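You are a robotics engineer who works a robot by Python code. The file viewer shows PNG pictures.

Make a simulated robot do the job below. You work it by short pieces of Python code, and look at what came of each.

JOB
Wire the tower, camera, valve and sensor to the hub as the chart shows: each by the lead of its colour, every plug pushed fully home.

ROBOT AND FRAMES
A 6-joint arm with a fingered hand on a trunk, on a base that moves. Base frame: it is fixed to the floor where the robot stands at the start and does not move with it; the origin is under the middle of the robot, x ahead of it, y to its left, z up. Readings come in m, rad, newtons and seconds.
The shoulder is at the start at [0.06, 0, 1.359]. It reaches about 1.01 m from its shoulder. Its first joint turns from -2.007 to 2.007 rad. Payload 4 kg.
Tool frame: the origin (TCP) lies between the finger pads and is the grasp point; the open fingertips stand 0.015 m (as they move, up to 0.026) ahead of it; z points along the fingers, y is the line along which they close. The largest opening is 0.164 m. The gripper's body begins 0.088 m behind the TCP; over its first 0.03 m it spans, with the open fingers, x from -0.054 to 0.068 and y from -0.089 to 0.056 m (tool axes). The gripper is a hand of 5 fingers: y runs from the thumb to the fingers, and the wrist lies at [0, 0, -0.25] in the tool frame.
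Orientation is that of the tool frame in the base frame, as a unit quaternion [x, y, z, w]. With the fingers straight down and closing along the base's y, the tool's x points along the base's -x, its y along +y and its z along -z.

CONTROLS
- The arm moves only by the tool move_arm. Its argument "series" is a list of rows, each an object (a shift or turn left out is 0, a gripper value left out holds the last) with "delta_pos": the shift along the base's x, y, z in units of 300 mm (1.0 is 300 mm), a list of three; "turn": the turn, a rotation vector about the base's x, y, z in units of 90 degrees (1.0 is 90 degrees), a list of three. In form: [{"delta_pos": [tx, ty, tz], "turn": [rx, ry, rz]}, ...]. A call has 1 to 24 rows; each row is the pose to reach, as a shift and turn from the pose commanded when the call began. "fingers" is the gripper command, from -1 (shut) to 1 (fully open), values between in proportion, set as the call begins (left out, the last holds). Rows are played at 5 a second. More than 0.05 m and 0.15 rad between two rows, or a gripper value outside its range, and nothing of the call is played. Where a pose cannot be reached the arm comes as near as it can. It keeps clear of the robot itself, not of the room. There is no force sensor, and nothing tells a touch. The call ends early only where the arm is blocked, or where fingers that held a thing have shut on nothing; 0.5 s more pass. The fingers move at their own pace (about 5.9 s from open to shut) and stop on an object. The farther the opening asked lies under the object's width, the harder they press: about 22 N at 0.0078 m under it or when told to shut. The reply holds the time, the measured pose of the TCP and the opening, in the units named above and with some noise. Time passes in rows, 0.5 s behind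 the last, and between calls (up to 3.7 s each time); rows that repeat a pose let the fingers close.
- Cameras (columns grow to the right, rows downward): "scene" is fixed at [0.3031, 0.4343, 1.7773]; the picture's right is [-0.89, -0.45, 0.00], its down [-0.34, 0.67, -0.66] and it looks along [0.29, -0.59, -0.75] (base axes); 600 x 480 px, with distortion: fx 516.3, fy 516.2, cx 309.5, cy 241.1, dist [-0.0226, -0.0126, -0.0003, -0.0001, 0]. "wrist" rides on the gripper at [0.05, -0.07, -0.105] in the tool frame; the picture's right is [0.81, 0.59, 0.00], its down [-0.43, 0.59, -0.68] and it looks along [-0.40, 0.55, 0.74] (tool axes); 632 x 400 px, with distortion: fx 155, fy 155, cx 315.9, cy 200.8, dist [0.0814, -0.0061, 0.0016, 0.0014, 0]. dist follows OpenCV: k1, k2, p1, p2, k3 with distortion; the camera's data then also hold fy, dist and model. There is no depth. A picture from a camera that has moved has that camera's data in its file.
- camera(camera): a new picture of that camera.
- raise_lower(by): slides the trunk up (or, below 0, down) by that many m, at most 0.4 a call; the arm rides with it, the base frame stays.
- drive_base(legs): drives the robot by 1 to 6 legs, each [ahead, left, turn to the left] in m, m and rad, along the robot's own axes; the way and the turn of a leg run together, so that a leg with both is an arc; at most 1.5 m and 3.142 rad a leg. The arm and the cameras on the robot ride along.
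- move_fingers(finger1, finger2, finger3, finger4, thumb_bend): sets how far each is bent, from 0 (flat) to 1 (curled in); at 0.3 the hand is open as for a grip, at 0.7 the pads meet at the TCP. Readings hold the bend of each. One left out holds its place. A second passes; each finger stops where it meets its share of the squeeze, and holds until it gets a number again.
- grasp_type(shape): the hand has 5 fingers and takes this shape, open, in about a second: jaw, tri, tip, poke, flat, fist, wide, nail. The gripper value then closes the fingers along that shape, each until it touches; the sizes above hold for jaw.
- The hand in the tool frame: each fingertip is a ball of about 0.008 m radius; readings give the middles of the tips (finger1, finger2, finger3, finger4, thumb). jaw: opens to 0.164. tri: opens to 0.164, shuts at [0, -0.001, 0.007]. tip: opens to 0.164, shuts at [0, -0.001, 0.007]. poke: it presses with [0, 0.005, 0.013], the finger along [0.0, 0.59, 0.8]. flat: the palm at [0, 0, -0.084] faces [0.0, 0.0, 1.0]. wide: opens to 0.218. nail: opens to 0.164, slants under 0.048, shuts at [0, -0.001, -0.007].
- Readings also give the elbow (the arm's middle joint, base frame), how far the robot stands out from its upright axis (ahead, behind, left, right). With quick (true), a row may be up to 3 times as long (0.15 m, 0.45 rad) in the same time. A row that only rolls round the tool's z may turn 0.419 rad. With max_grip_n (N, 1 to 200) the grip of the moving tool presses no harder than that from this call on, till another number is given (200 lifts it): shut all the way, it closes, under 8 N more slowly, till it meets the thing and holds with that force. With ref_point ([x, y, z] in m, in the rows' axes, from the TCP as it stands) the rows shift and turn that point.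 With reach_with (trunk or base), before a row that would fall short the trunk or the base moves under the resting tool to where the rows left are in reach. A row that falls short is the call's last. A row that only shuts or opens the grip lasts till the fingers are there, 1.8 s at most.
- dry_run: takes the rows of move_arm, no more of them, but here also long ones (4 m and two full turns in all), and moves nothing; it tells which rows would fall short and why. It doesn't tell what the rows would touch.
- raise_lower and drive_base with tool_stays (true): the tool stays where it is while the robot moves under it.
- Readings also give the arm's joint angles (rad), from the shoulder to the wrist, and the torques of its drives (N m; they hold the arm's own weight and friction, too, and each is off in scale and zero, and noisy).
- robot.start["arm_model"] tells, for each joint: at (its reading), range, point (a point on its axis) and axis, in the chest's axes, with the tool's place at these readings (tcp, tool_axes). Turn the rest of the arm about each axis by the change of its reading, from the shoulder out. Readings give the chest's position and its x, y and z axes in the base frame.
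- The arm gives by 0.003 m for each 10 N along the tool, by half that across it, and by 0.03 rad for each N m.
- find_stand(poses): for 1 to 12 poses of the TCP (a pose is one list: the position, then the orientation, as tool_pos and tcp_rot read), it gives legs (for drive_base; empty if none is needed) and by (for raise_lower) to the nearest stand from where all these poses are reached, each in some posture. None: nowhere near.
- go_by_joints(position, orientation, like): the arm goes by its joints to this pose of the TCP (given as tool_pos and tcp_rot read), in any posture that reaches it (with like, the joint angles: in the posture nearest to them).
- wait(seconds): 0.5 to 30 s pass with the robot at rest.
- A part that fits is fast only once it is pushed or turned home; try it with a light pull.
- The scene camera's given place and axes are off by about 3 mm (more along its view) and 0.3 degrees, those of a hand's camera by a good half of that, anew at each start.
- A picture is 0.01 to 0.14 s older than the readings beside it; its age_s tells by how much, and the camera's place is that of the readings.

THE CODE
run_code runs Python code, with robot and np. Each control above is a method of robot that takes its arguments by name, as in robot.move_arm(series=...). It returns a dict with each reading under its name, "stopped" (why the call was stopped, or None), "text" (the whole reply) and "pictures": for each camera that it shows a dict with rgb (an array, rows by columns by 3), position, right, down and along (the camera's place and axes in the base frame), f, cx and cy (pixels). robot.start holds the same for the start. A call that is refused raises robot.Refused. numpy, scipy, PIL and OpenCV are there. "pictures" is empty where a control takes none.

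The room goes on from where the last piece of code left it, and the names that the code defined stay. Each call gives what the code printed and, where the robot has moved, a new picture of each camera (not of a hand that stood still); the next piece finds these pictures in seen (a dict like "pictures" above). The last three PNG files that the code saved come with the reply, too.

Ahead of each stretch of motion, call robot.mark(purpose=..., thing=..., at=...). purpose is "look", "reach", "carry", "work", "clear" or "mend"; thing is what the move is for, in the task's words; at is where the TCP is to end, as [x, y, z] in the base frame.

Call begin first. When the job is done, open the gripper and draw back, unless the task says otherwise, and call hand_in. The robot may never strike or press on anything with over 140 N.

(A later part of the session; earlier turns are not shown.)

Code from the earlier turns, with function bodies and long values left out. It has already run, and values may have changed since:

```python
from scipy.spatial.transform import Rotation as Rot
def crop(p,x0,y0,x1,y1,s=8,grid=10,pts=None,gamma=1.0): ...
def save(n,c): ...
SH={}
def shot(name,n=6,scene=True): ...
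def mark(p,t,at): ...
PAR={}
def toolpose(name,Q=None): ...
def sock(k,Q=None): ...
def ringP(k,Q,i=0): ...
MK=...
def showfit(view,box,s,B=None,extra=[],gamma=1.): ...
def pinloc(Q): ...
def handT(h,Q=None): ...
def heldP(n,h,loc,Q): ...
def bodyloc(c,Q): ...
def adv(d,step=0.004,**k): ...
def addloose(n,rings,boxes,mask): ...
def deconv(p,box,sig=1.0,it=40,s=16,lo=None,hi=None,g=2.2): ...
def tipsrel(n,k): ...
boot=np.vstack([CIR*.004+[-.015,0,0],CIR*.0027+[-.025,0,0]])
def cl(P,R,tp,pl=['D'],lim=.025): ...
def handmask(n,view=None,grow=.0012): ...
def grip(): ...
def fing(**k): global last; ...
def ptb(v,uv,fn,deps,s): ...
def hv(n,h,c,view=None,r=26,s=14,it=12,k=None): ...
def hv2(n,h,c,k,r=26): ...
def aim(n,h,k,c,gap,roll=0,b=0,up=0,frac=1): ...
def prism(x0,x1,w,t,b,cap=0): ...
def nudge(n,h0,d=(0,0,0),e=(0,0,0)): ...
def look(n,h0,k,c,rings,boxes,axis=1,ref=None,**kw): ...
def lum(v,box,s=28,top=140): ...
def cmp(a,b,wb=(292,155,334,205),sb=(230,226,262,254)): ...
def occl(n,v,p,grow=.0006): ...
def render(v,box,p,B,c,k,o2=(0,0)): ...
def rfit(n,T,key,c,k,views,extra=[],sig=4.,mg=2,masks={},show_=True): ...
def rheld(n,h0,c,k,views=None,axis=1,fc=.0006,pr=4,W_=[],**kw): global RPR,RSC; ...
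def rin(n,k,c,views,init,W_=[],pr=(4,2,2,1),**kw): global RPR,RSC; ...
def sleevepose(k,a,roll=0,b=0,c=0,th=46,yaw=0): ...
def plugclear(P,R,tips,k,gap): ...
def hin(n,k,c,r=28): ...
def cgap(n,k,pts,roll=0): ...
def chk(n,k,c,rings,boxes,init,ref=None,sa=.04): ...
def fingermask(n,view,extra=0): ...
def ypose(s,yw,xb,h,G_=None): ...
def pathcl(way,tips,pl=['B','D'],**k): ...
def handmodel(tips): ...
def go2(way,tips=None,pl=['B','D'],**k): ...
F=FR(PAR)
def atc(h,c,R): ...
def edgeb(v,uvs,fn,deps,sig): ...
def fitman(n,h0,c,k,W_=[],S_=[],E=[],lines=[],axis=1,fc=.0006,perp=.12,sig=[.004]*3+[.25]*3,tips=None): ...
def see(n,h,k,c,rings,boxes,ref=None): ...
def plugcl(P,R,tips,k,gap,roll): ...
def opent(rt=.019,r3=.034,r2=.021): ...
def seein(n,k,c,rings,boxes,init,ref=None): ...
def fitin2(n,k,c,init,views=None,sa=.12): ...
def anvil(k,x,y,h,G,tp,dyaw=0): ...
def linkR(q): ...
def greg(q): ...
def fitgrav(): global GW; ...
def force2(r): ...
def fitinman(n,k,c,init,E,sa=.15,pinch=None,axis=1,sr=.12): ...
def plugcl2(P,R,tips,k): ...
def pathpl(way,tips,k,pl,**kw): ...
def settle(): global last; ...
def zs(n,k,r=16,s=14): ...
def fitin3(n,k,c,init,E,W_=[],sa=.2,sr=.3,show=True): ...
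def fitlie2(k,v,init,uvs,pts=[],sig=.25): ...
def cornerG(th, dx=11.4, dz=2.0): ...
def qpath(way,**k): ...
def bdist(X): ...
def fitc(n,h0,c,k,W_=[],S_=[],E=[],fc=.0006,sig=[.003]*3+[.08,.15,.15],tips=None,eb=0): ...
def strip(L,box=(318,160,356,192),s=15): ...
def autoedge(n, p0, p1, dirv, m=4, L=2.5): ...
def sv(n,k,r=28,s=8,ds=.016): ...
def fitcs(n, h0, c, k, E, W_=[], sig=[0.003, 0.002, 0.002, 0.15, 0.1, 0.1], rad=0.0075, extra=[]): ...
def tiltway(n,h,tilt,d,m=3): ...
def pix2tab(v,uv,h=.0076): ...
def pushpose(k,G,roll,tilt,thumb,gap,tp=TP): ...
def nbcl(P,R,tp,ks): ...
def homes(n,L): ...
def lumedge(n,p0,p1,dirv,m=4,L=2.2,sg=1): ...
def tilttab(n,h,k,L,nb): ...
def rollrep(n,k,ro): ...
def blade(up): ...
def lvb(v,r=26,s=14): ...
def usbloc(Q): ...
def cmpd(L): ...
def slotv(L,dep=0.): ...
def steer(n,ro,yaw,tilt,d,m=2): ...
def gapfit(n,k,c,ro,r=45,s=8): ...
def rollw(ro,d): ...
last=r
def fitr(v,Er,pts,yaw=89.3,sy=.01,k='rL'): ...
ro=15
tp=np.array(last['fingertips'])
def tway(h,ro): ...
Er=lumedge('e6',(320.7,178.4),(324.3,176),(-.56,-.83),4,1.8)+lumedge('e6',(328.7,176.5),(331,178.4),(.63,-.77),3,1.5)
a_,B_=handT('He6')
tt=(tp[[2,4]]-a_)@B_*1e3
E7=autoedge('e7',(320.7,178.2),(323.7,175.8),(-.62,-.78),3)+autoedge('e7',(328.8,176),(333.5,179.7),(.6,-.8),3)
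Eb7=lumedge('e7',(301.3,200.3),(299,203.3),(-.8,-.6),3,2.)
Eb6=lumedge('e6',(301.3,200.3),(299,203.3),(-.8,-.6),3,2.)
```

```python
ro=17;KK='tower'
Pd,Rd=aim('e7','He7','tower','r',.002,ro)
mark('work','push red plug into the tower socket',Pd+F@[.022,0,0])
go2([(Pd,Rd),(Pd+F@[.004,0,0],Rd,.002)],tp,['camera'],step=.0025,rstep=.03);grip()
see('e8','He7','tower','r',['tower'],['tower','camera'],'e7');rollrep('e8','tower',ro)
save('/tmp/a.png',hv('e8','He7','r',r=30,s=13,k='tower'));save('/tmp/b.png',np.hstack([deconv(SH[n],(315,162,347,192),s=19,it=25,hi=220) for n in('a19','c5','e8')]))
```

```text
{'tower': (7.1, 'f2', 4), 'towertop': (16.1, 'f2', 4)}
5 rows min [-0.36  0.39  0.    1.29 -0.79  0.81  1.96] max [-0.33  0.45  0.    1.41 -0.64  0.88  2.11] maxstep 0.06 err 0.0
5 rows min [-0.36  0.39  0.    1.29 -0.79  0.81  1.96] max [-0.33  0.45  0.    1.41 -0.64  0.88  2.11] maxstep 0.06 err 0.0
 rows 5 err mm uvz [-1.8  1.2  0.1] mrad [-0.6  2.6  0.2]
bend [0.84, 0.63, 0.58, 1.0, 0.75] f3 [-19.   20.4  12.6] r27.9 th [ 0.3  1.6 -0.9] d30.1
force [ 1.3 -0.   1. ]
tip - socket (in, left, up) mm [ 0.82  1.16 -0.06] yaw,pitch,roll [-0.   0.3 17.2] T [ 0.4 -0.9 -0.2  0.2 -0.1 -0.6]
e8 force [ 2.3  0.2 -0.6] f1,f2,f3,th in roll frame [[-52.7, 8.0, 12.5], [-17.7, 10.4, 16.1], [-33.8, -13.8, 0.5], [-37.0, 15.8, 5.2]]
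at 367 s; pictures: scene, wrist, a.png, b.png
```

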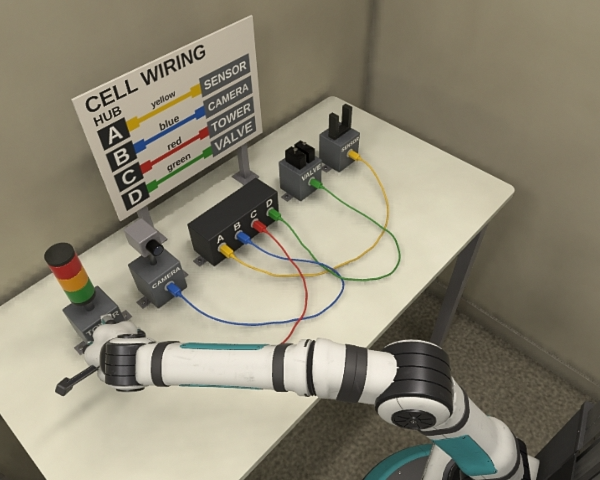

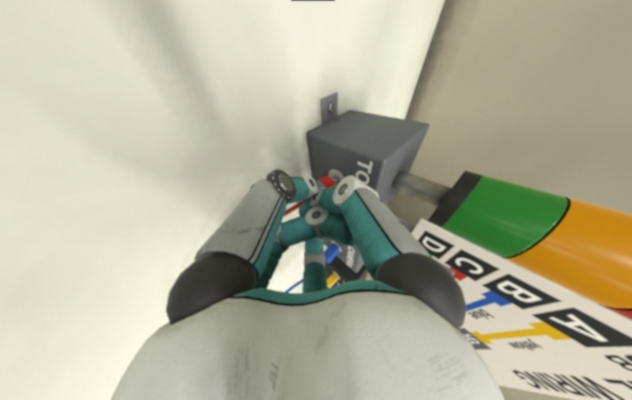

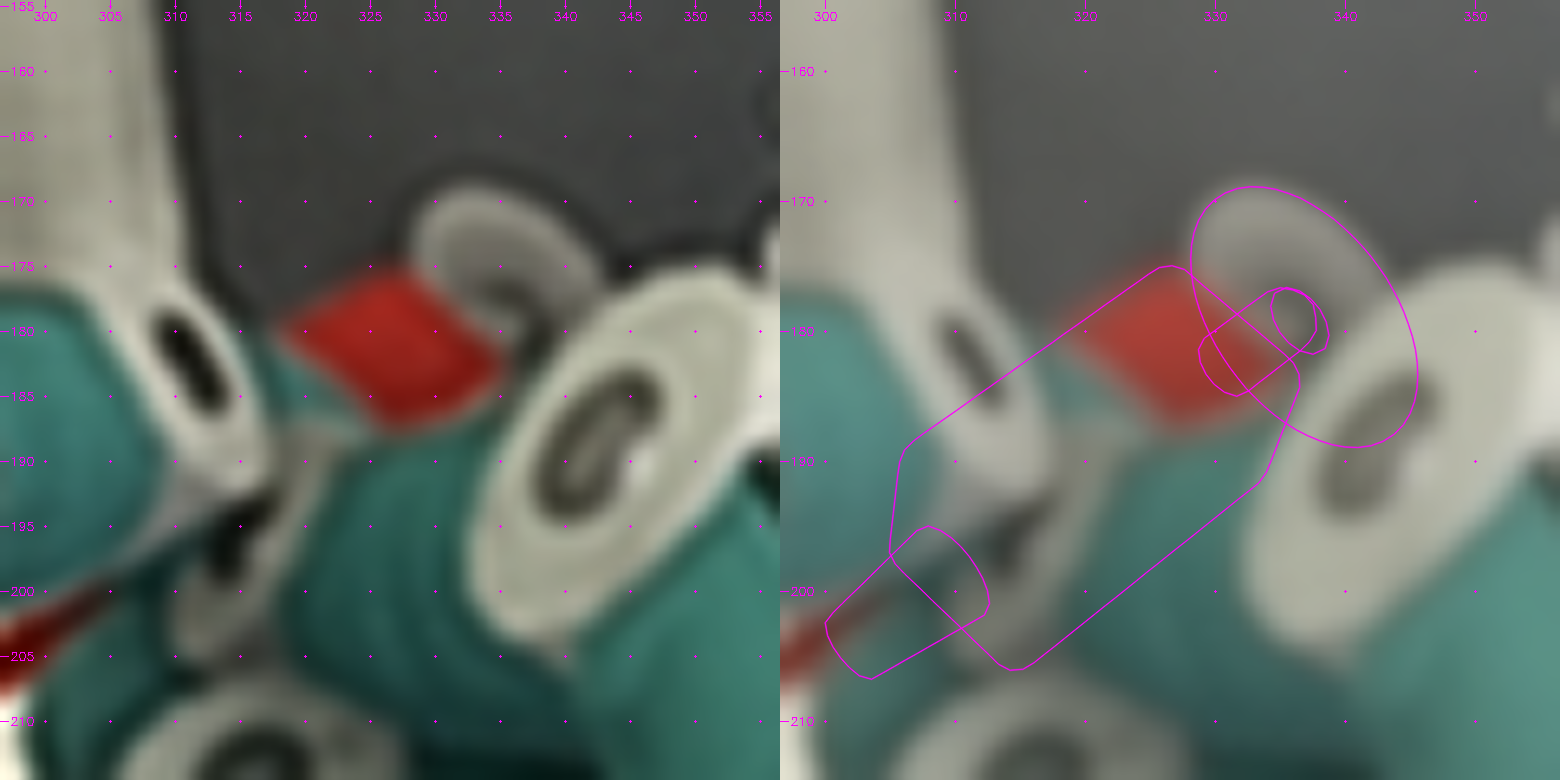

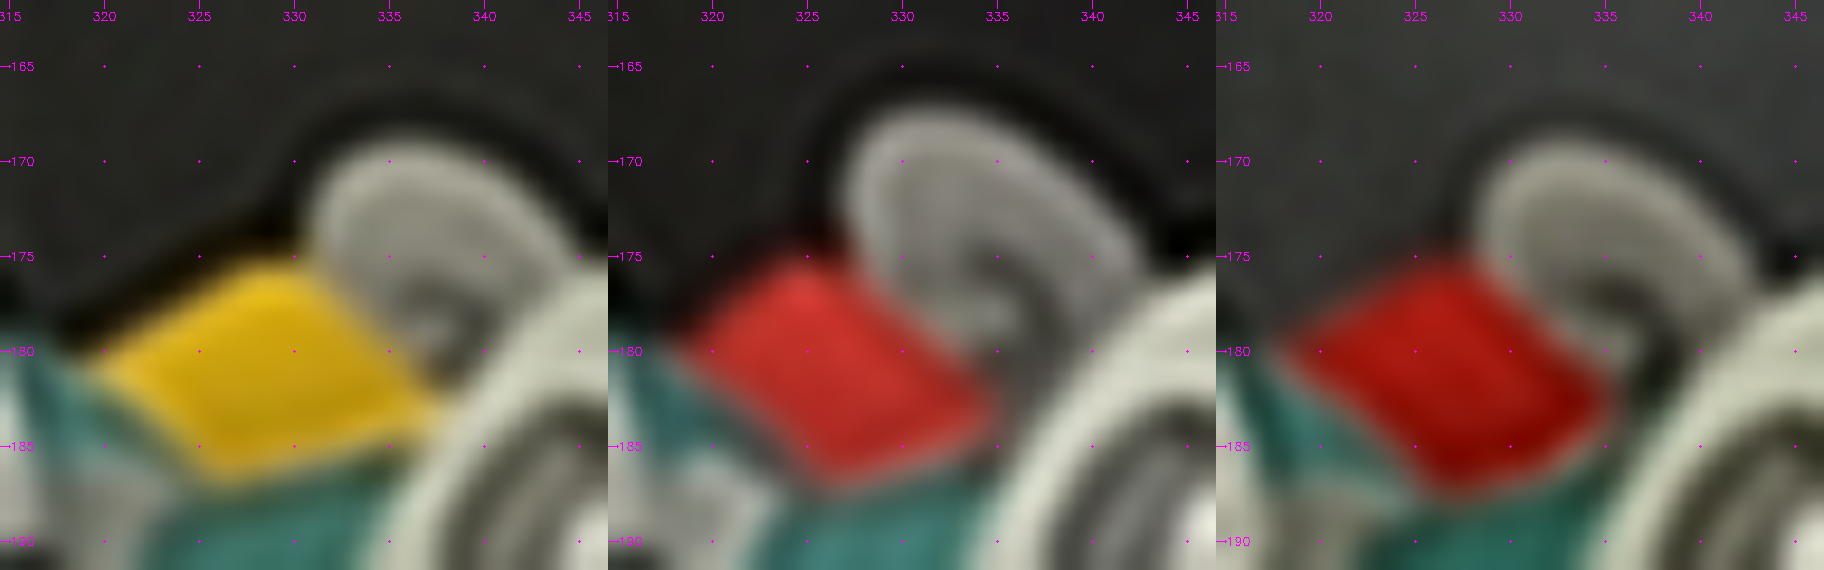

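```python
E8=autoedge('e8',(320,178.2),(323.5,175.9),(-.55,-.83),3)+autoedge('e8',(328.8,176.3),(333.3,180),(.62,-.78),3)
Eb8=lumedge('e8',(300,200.3),(298,201.6),(-.55,-.83),2,1.5);print(np.array(Eb8).tolist())
fitcs('e8','He7','r','tower',[('','body',E8,.4),('','boot',Eb8[:1],.6)],sig=[.0012]*3+[.05,.07,.04])
print('rear centre',((heldP('e8','He8',np.array([-.015,0,0]),PAR)-sock('tower'))@F*1e3).round(1))
tilttab('e8','He8','tower',[(0,0),(11,7),(14,7),(17,7),(20,7)],['camera'])
save('/tmp/a.png',np.hstack([crop(SH['e8'],278,165,345,225,12,5,gamma=.65),showfit('e8',(278,165,345,225),12,[],[heldP('e8','He8',q,PAR) for q in(bodyloc('r',PAR),boot,pinloc(PAR))],gamma=.65)]))
```

```text
[[300.78, 201.47], [298.64, 202.56]]
sd [0.3 0.3 0.3] [2.5 1.  0.8] res [[1.2, 0.6, 0.3, 0.1, 0.1, -0.2], [-0.8], [-0.6, -0.6, 0.9, -0.7]] 
 tips in plug f1,f2,f3,th [[-28.7, 6.5, 13.2], [6.2, 9.6, 16.6], [-9.4, -14.7, 0.8], [-13.2, 14.7, 5.9]]
tip - socket (in, left, up) mm [ 0.92  0.2  -0.22] yaw,pitch,roll [-1.4  0.  16.4] T [ 0.4 -0.9 -0.2  0.2 -0.1 -0.6]
rear centre [-39.1   1.2  -0.2]
0 0 [[-30.2, 7.8, 12.8], [0.1, 11.4, 9.8], [-10.9, -14.4, 0.1], [-13.7, 14.4, 6.4]] f2 .66 [ 2.7 10.7 12.1] {'tower': (6.9, 'f2'), 'towertop': (17.4, 'f2')} {'camera': [(104.8, 'f3'), (110.0, 'f3')]} [-0.63  0.88  1.96]
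11 7 [[-24.7, 7.8, 9.0], [5.6, 11.4, 11.9], [-3.3, -14.4, 0.2], [-7.2, 14.4, 5.9]] f2 .66 [ 7.8 10.7 14.7] {'tower': (3.5, 'f2'), 'towertop': (15.9, 'f2')} {'camera': [(105.3, 'f3'), (110.0, 'f3')]} [-0.96  0.79  2.3 ]
14 7 [[-24.9, 7.8, 7.9], [5.1, 11.4, 12.4], [-3.1, -14.4, 0.3], [-7.4, 14.4, 5.8]] f2 .66 [ 7.2 10.7 15.3] {'tower': (3.9, 'f2'), 'towertop': (17.4, 'f2')} {'camera': [(105.9, 'f3'), (110.2, 'f3')]} [-1.05  0.79  2.4 ]
17 7 [[-25.2, 7.8, 6.8], [4.7, 11.4, 12.9], [-2.9, -14.4, 0.3], [-7.5, 14.4, 5.6]] f2 .66 [ 6.6 10.7 15.9] {'tower': (4.4, 'f2'), 'towertop': (18.9, 'f2')} {'camera': [(106.4, 'f3'), (110.4, 'f3')]} [-1.15  0.79  2.51]
20 7 [[-25.3, 7.8, 5.7], [4.2, 11.4, 13.3], [-2.8, -14.4, 0.4], [-7.6, 14.4, 5.4]] f2 .66 [ 5.9 10.7 16.4] {'tower': (4.9, 'f2'), 'towertop': (20.6, 'f2')} {'camera': [(106.9, 'f3'), (110.7, 'f3')]} [-1.24  0.8   2.61]
at 367 s; pictures: a.png
```

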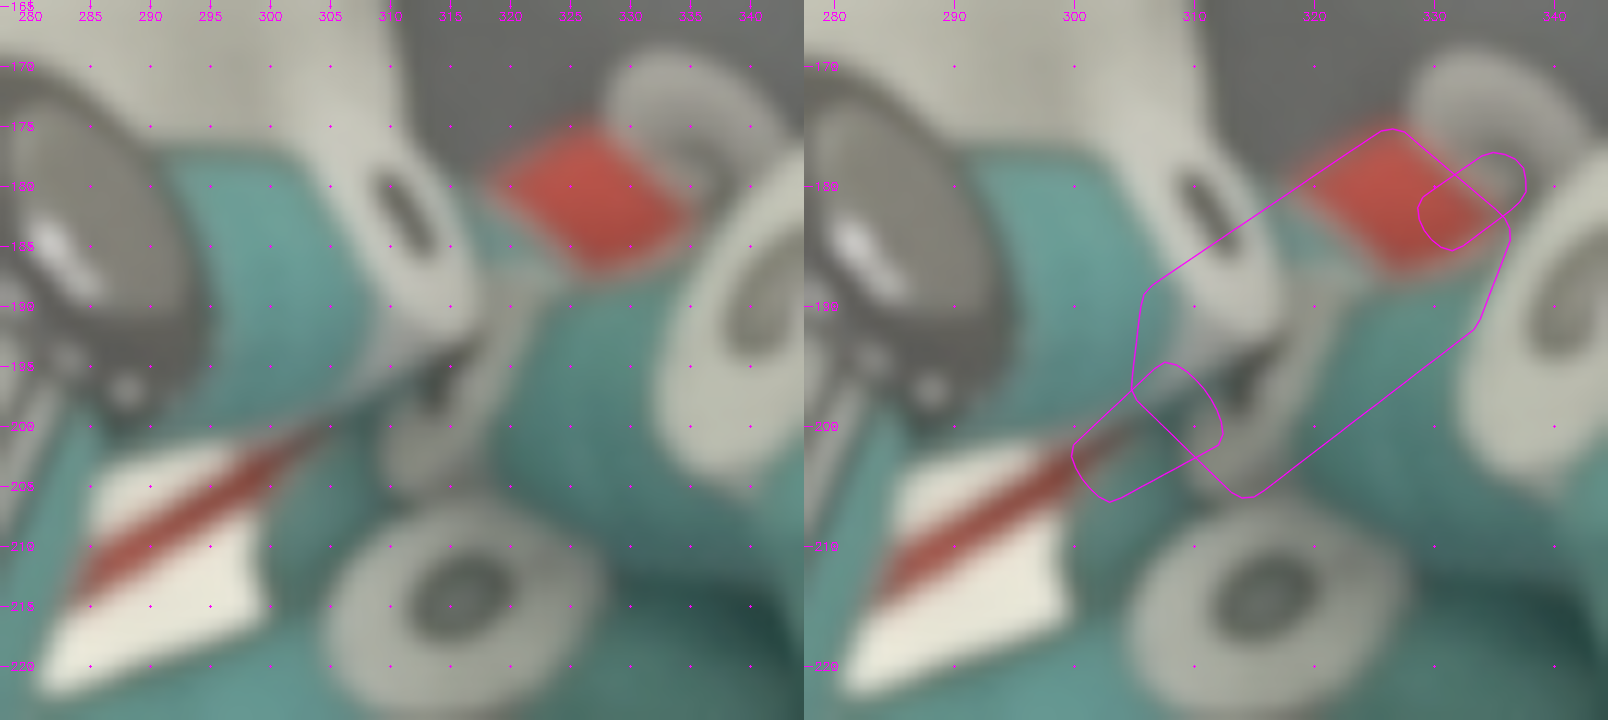

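```python
T,R=toolpose('e8');a_,B_=handT('He8');pw=T+R@a_;Bw=R@B_
w=tiltway('e8','He8',16.5,[9,-.6,1.1]);w[0]=(w[0][0]+F@[0,-.0003,.0004],w[0][1]);w[1]=(w[1][0]+F@[0,-.0002,.0002],w[1][1])
go2(w,step=.002,rstep=.035);grip()
see('e9','He8','tower','r',['tower'],['tower','camera'],'e7');rollrep('e9','tower',ro);print(np.array(last['fingertips'])[:2]*1e3)
def tv(L,dep,ro=17):
    o=[];B=F@Rot.from_euler('x',ro,degrees=True).as_matrix()
    for n,d in zip(L,dep):
        bx=(283,165,343,222);o.append(np.vstack([deconv(SH[n],bx,s=12,it=20,hi=220),showfit(n,bx,12,[],[ringP('tower',PAR)]+[sock('tower')+(q+[-.025+d/1e3,0,0])@B.T for q in(bodyloc('r',PAR),pinloc(PAR),boot)],gamma=.7)]))
    save('/tmp/a.png',np.hstack(o))
tv(['e8','e9'],[1,3])
```

```text
9 rows min [-0.39  0.43  0.    1.28 -1.14  0.79  1.96] max [-0.34  0.45  0.    1.45 -0.64  0.89  2.49] maxstep 0.07 err 0.0
 rows 9 err mm uvz [-1.3  1.4 -0.8] mrad [ 1.1  4.5 -4.1]
bend [0.84, 0.63, 0.58, 1.0, 0.77] f3 [-21.5  19.9  13.3] r29.3 th [-0.5  1.5 -1.9] d31.8
force [ 0.9 -0.7  1.1]
tip - socket (in, left, up) mm [ 9.77 -4.03 10.93] yaw,pitch,roll [ -6.5 -15.8  17.1] T [ 0.3 -1.6  0.7  0.1 -0.4 -0.9]
e9 force [3.  0.4 0.1] f1,f2,f3,th in roll frame [[-45.3, 7.3, 8.5], [-12.7, 9.7, 21.9], [-24.5, -16.0, 0.4], [-29.3, 14.9, 5.9]]
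[[-12.1   6.5 -14.5]
 [ 13.4  18.6   6.7]]
at 370 s; pictures: scene, wrist, b.png, a.png
```

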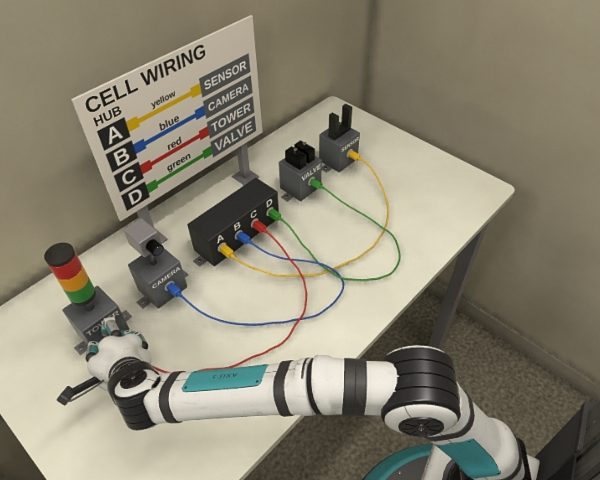

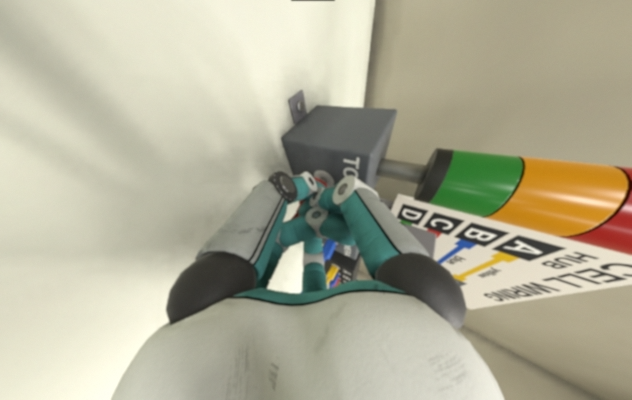

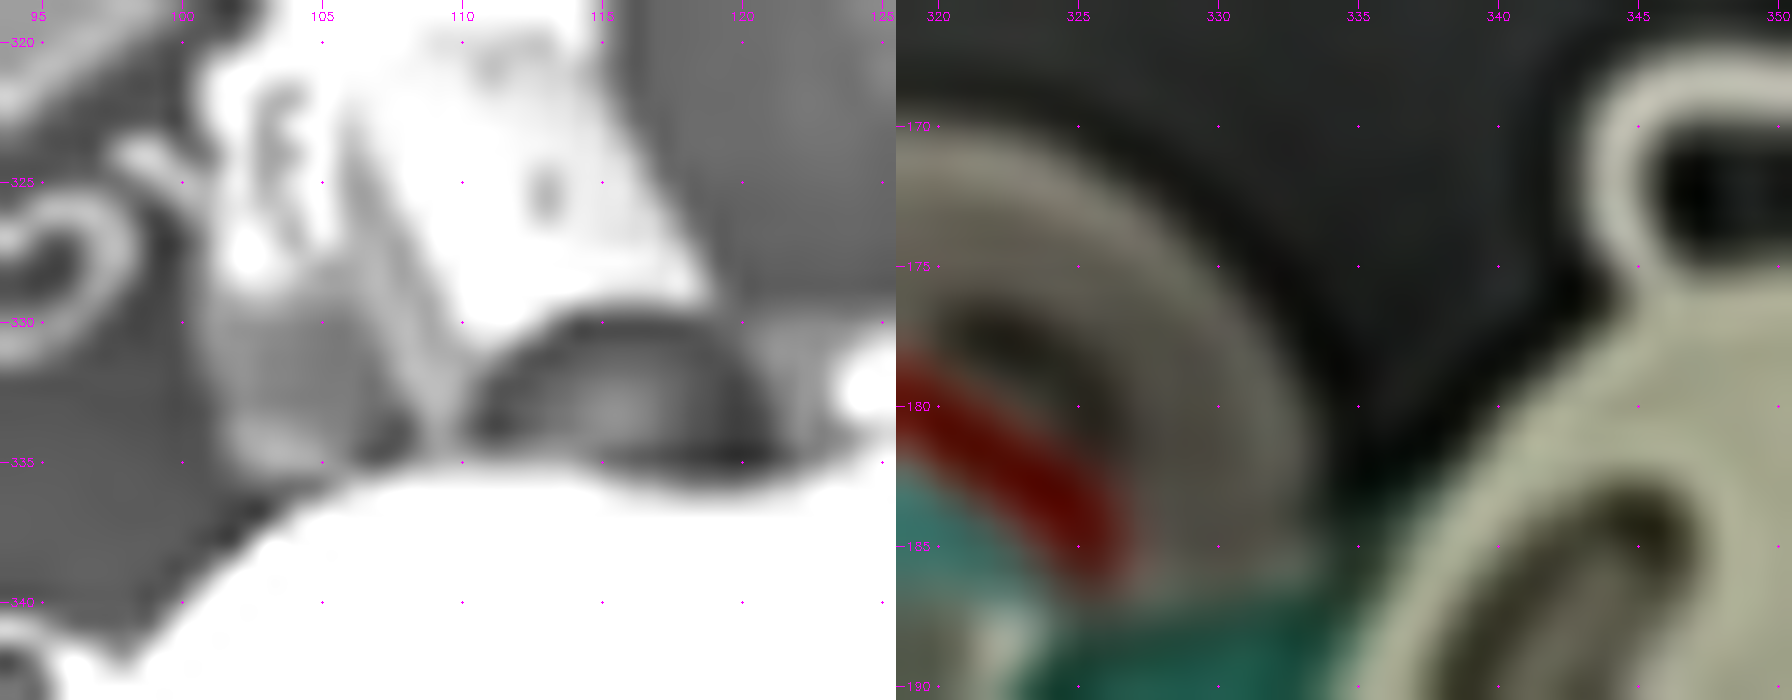

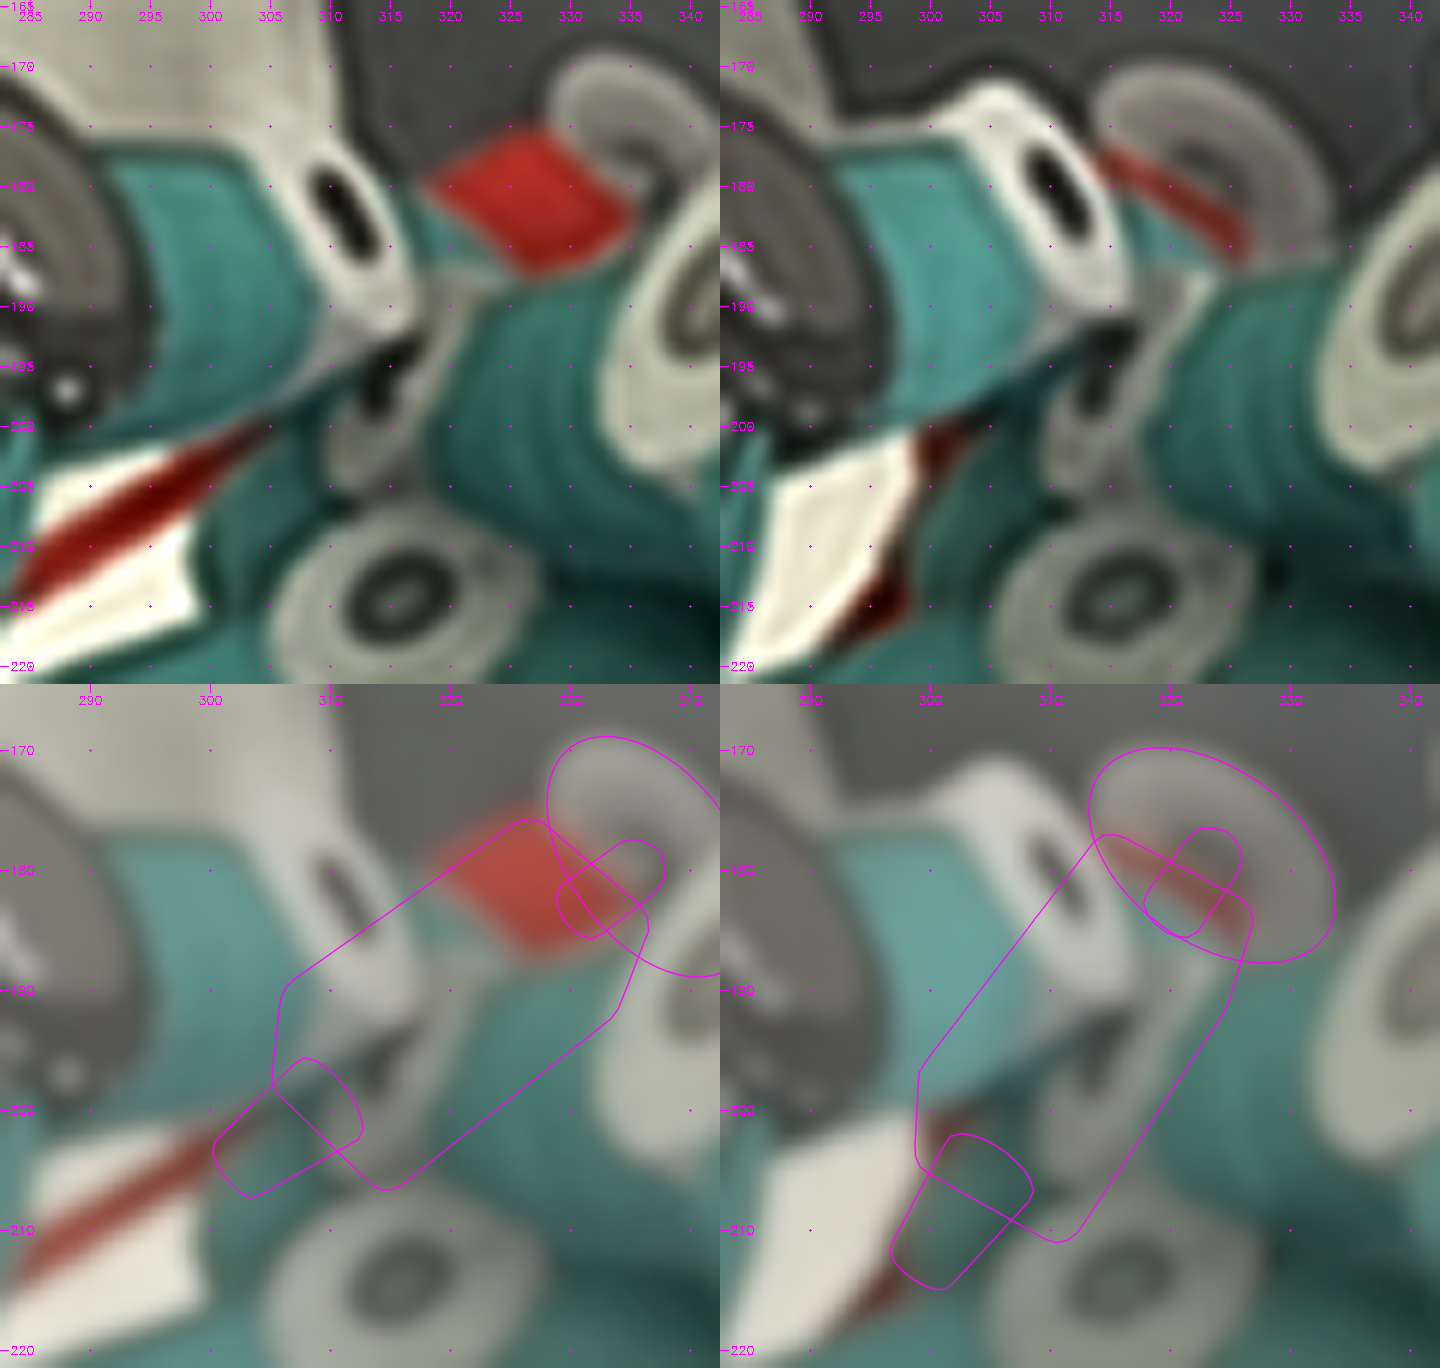

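```python
fing(finger2=.674)
w=steer('e9',ro,2.5,2.5,[1.5,.2,0],m=1);w.append((w[0][0]+F@[.007,0,-.0005],w[0][1]))
go2(w,step=.002,rstep=.033);grip()
see('e10','He8','tower','r',['tower'],['tower','camera'],'e9');rollrep('e10','tower',ro);print(np.array(last['fingertips'])[:2]*1e3,cl(*toolpose('e10'),np.array(last['fingertips']),[]))
tv(['e9','e10'],[3,7])
```

```text
t 370.7 None bend [0.84, 0.66, 0.58, 1.0, 0.77] f3 [-19.6  20.   13.3] r28.0 th [-0.5  1.5 -1.9] d30.6
pred [[-45.8, 6.7, 7.6], [-14.0, 10.5, 22.4], [-23.7, -15.7, 0.5], [-30.1, 15.0, 5.7]] {'tower': (6.7, 'f2'), 'towertop': (19.7, 'f2')}
6 rows min [-0.39  0.41  0.    1.44 -1.25  0.73  2.48] max [-0.38  0.43  0.    1.5  -1.13  0.79  2.59] maxstep 0.06 err 0.0
 rows 6 err mm uvz [-3.5  1.3  1.5] mrad [-0.4  4.6 -3.3]
bend [0.84, 0.66, 0.58, 1.0, 0.78] f3 [-21.3  20.4  13. ] r29.5 th [-0.1  3.1 -1.5] d31.0
force [ 6.6  1.  -0.8]
tip - socket (in, left, up) mm [14.84 -2.29 13.46] yaw,pitch,roll [ -4.9 -18.8  17.3] T [-0.3 -0.7 -0.6  0.3 -0.1 -0.8]
e10 force [ 9.5  1.6 -0.6] f1,f2,f3,th in roll frame [[-42.3, 7.9, 6.9], [-11.5, 12.9, 16.5], [-18.4, -15.2, 1.6], [-23.9, 14.7, 7.3]]
[[-13.3   5.  -15.9]
 [  9.5  12.5   6.2]] {'tower': (4.3, 'f2'), 'towertop': (18.4, 'f2')}
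at 372 s; pictures: scene, wrist, b.png, a.png
```

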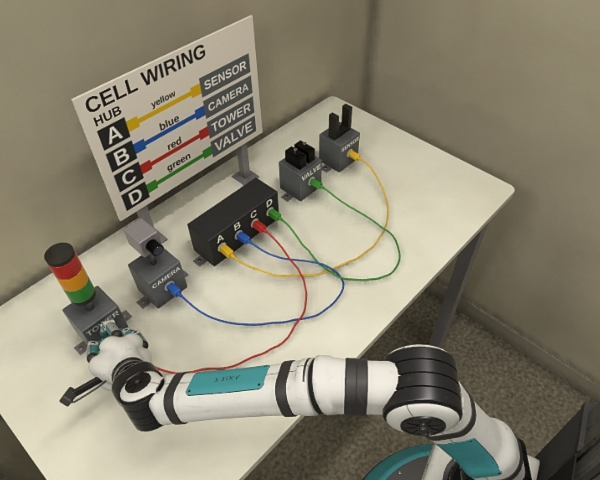

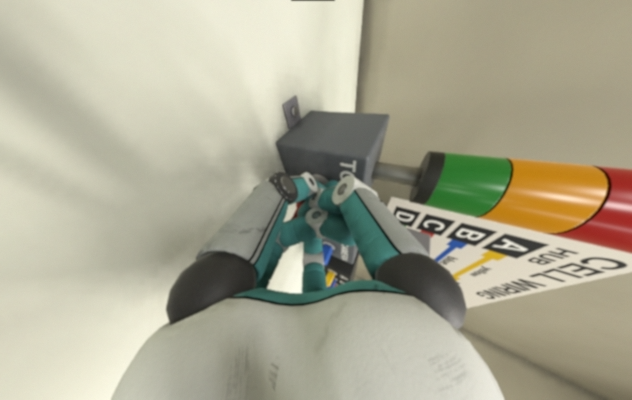

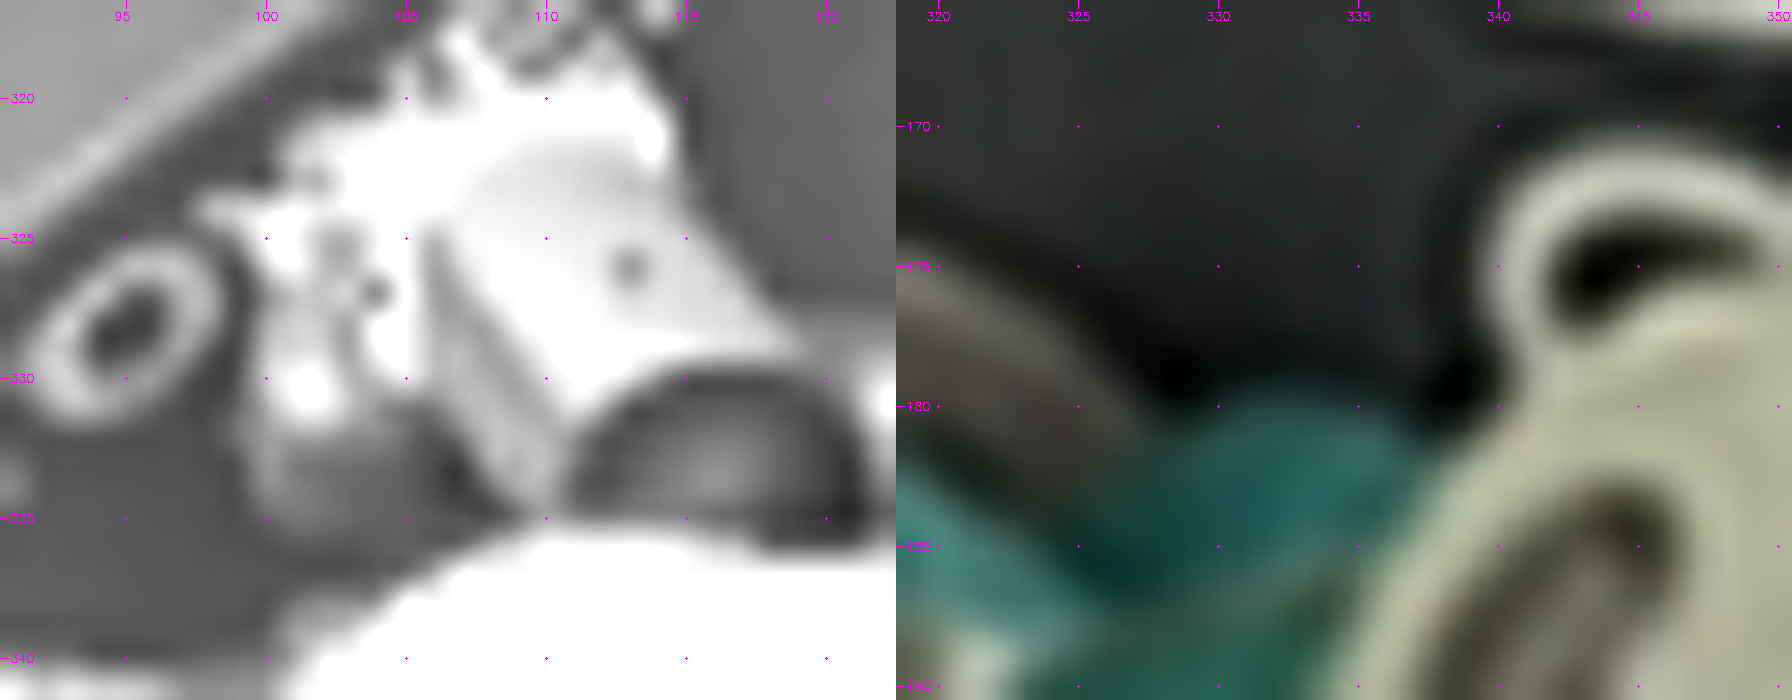

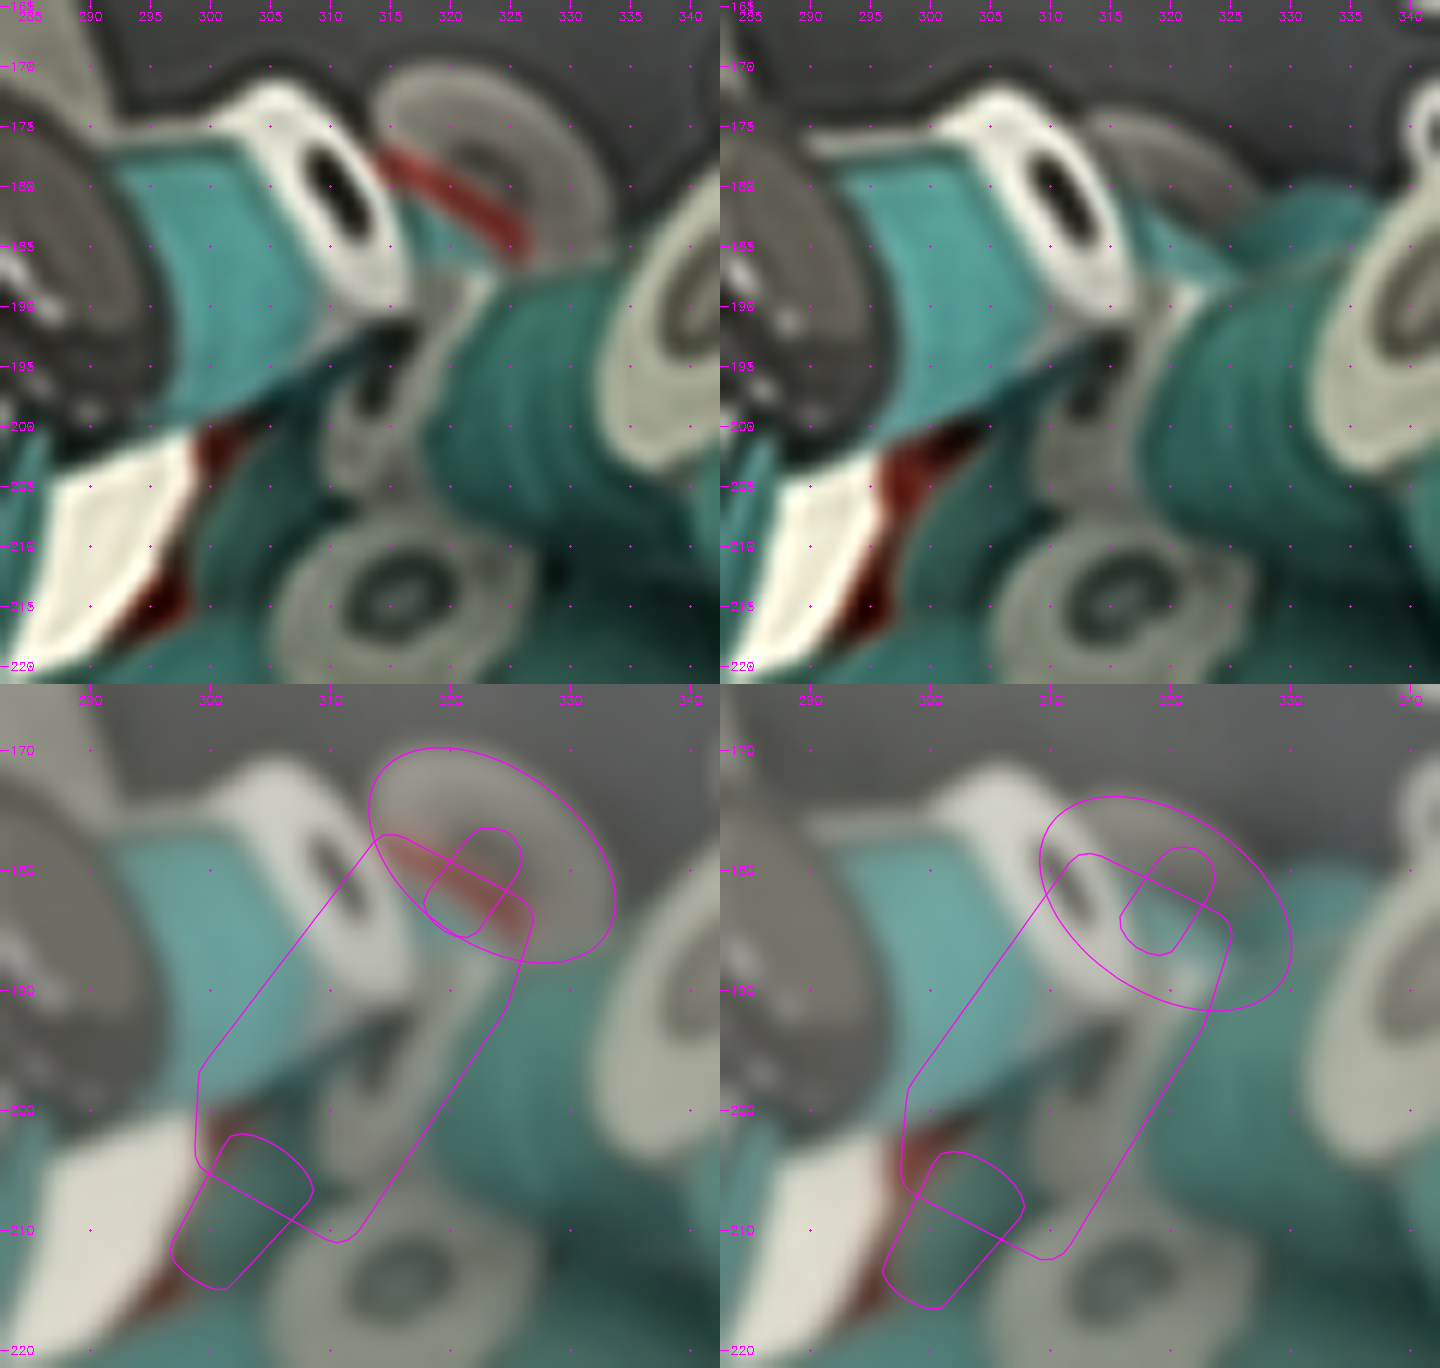

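```python
adv([.0088,-.0005,-.0005],step=.002,quiet=True);grip()
see('e11','He8','tower','r',['tower'],['tower','camera'],'e9');rollrep('e11','tower',ro);print(np.array(last['fingertips'])[:2]*1e3,cl(*toolpose('e11'),np.array(last['fingertips']),[]))
tv(['e10','e11'],[5.5,9]);save('/tmp/b.png',crop(SH['e11_s'],40,230,200,420,4,20))
```

```text
rows 5 err mm uvz [-7.7  1.9  3.6] mrad [-0.8  1.9 -2.7]
bend [0.85, 0.68, 0.58, 1.0, 0.78] f3 [-21.3  20.4  13. ] r29.5 th [-0.1  3.1 -1.5] d31.0
force [15.9  0.4 -2.1]
tip - socket (in, left, up) mm [19.78 -1.61 15.11] yaw,pitch,roll [ -5.  -18.9  17.3] T [ 0.3 -0.3 -0.6  0.4 -0.1 -0.6]
e11 force [19.   1.3 -2.3] f1,f2,f3,th in roll frame [[-39.4, 9.8, 9.3], [-8.5, 13.1, 17.3], [-13.4, -14.1, 2.9], [-18.9, 15.9, 8.6]]
[[-13.1   5.1 -18.3]
 [  7.7  12.5   4.9]] {'tower': (0.9, 'f2'), 'towertop': (13.9, 'f2')}
at 374 s; pictures: scene, wrist, a.png, b.png
```

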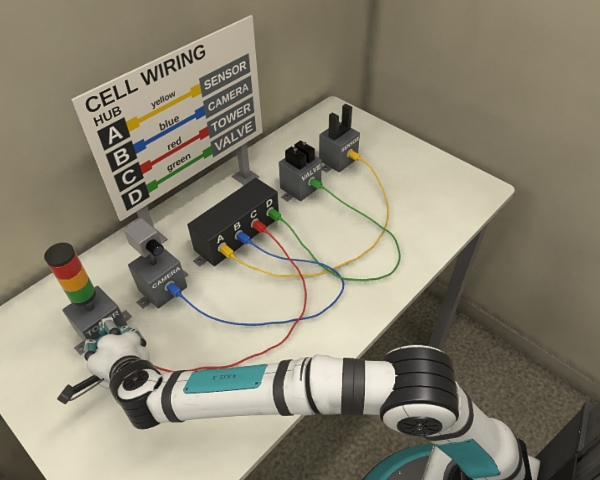

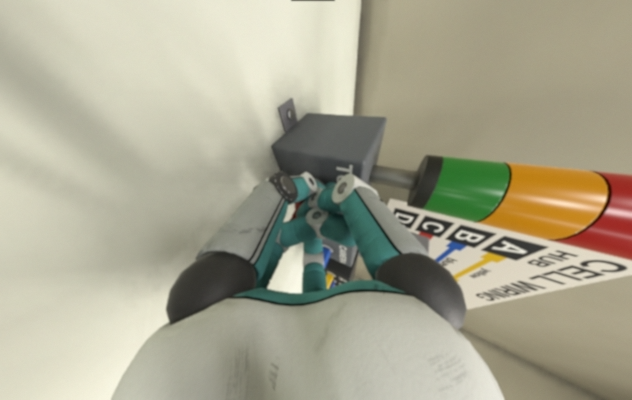

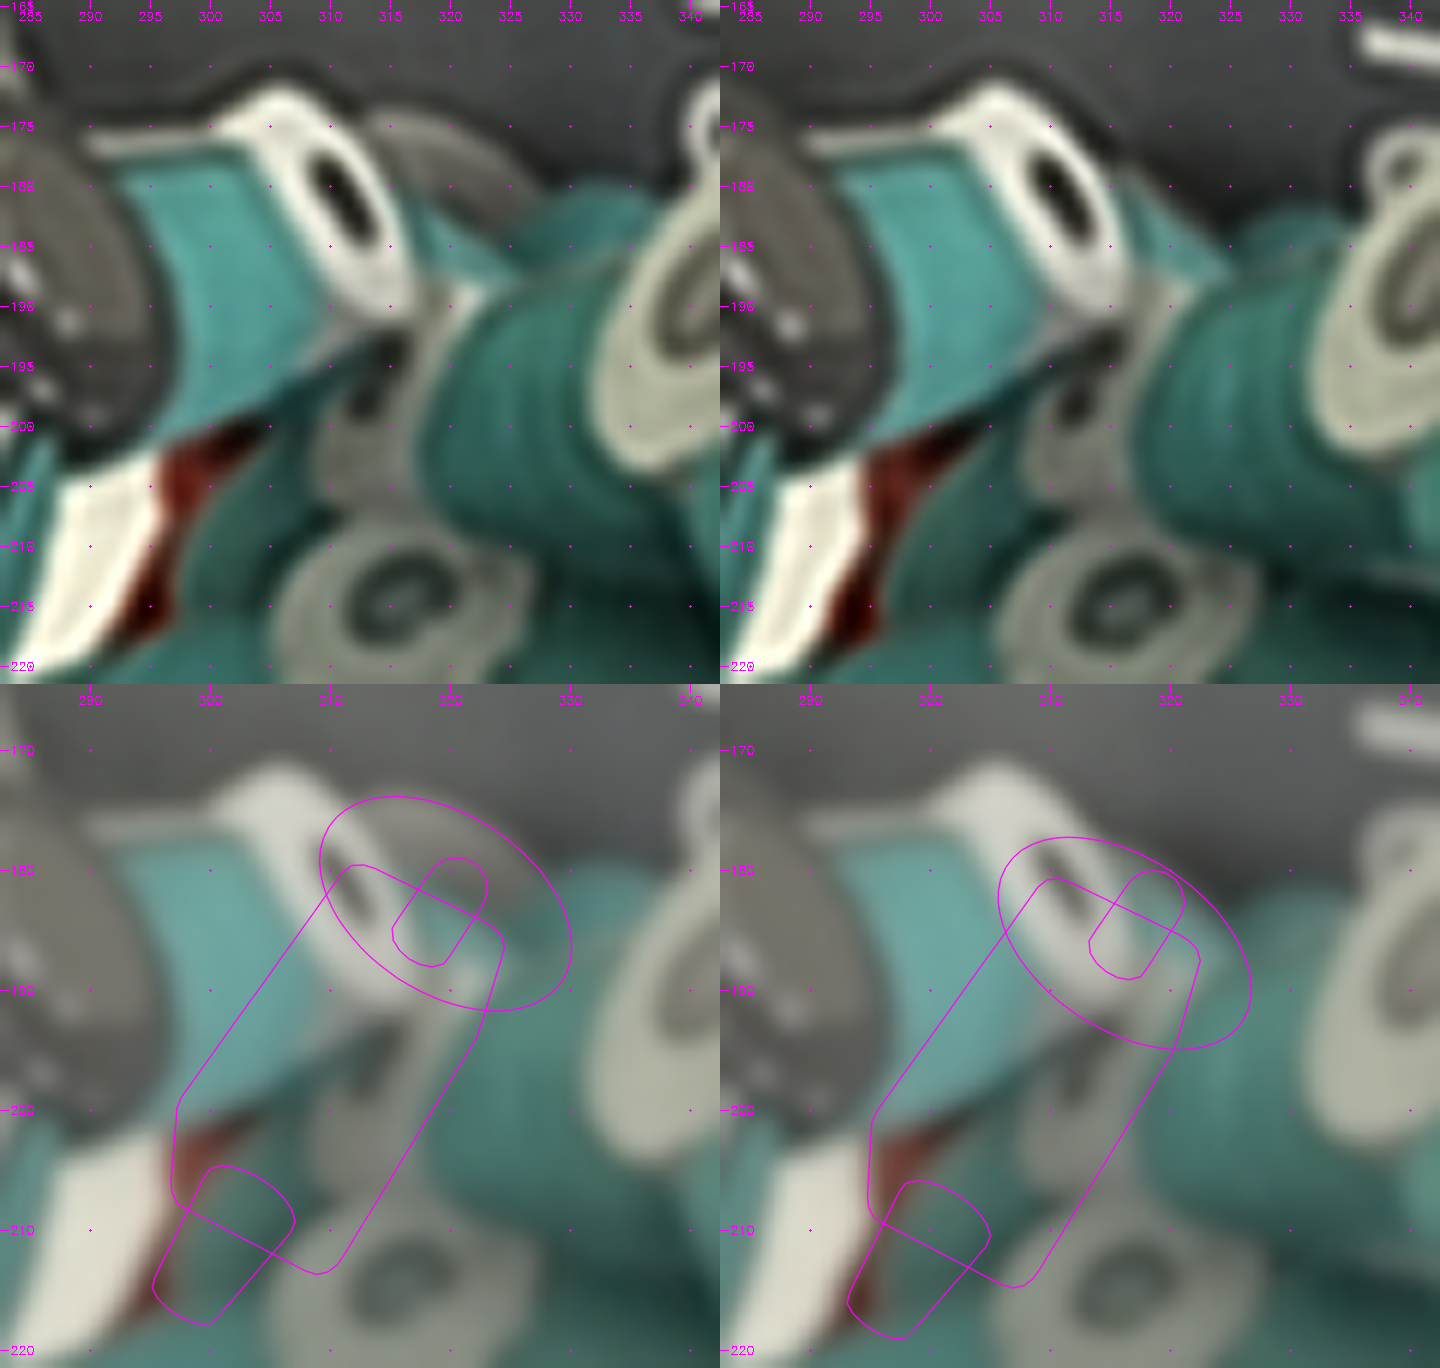

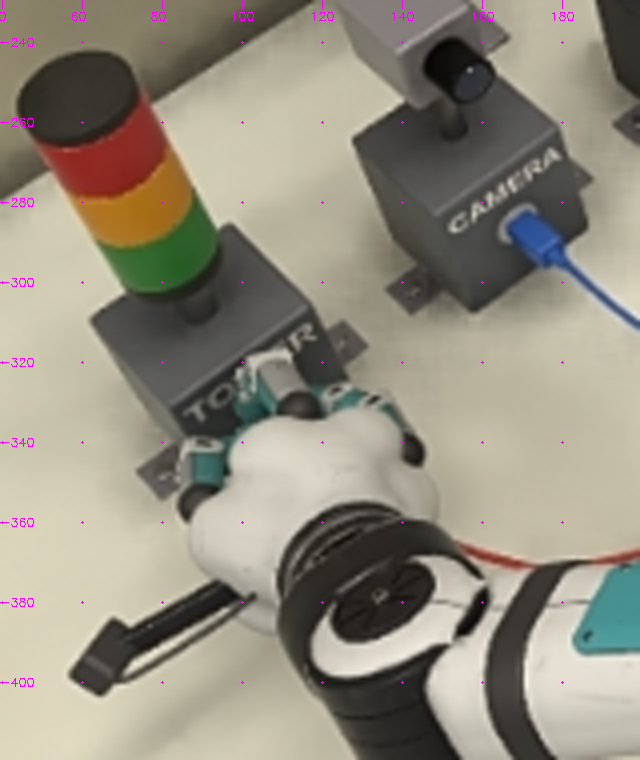

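```python
w=steer('e11',ro,3.5,2.5,[4.0,-.7,-1.3])
go2(w,step=.002,rstep=.02);grip()
see('e12','He8','tower','r',['tower'],['tower','camera'],'e9');rollrep('e12','tower',ro);print(np.array(last['fingertips'])[:2]*1e3,cl(*toolpose('e12'),np.array(last['fingertips']),[]))
tv(['e11','e12'],[9,9]);save('/tmp/b.png',crop(SH['e12_s'],40,230,200,420,3,20))
```

```text
pred [[-40.0, 7.3, 7.2], [-9.8, 12.5, 16.5], [-12.4, -14.9, 1.9], [-20.0, 14.6, 7.5]] {'tower': (2.2, 'f2'), 'towertop': (16.3, 'f2')}
4 rows min [-0.38  0.43  0.    1.46 -1.38  0.66  2.55] max [-0.36  0.45  0.    1.51 -1.22  0.74  2.68] maxstep 0.05 err 0.0
 rows 4 err mm uvz [-9.7  1.3  2.9] mrad [ 2.6  6.  -6.4]
bend [0.85, 0.68, 0.58, 1.0, 0.75] f3 [-20.   20.   13.2] r28.3 th [ 0.5  2.6 -1.9] d30.8
force [17.7 -0.4 -4.4]
tip - socket (in, left, up) mm [20.96 -2.14 15.91] yaw,pitch,roll [ -2.6 -22.1  17.7] T [-0.2 -1.   0.2  0.4 -0.4 -0.5]
e12 force [20.9  0.8 -4.3] f1,f2,f3,th in roll frame [[-38.2, 7.4, 7.3], [-7.3, 11.3, 15.2], [-10.0, -15.0, 2.8], [-18.3, 14.2, 8.1]]
[[-12.4   3.9 -18.4]
 [  7.   11.2   6.1]] {'tower': (-0.2, 'f2'), 'towertop': (15.4, 'f2')}
at 375 s; pictures: scene, wrist, a.png, b.png
```

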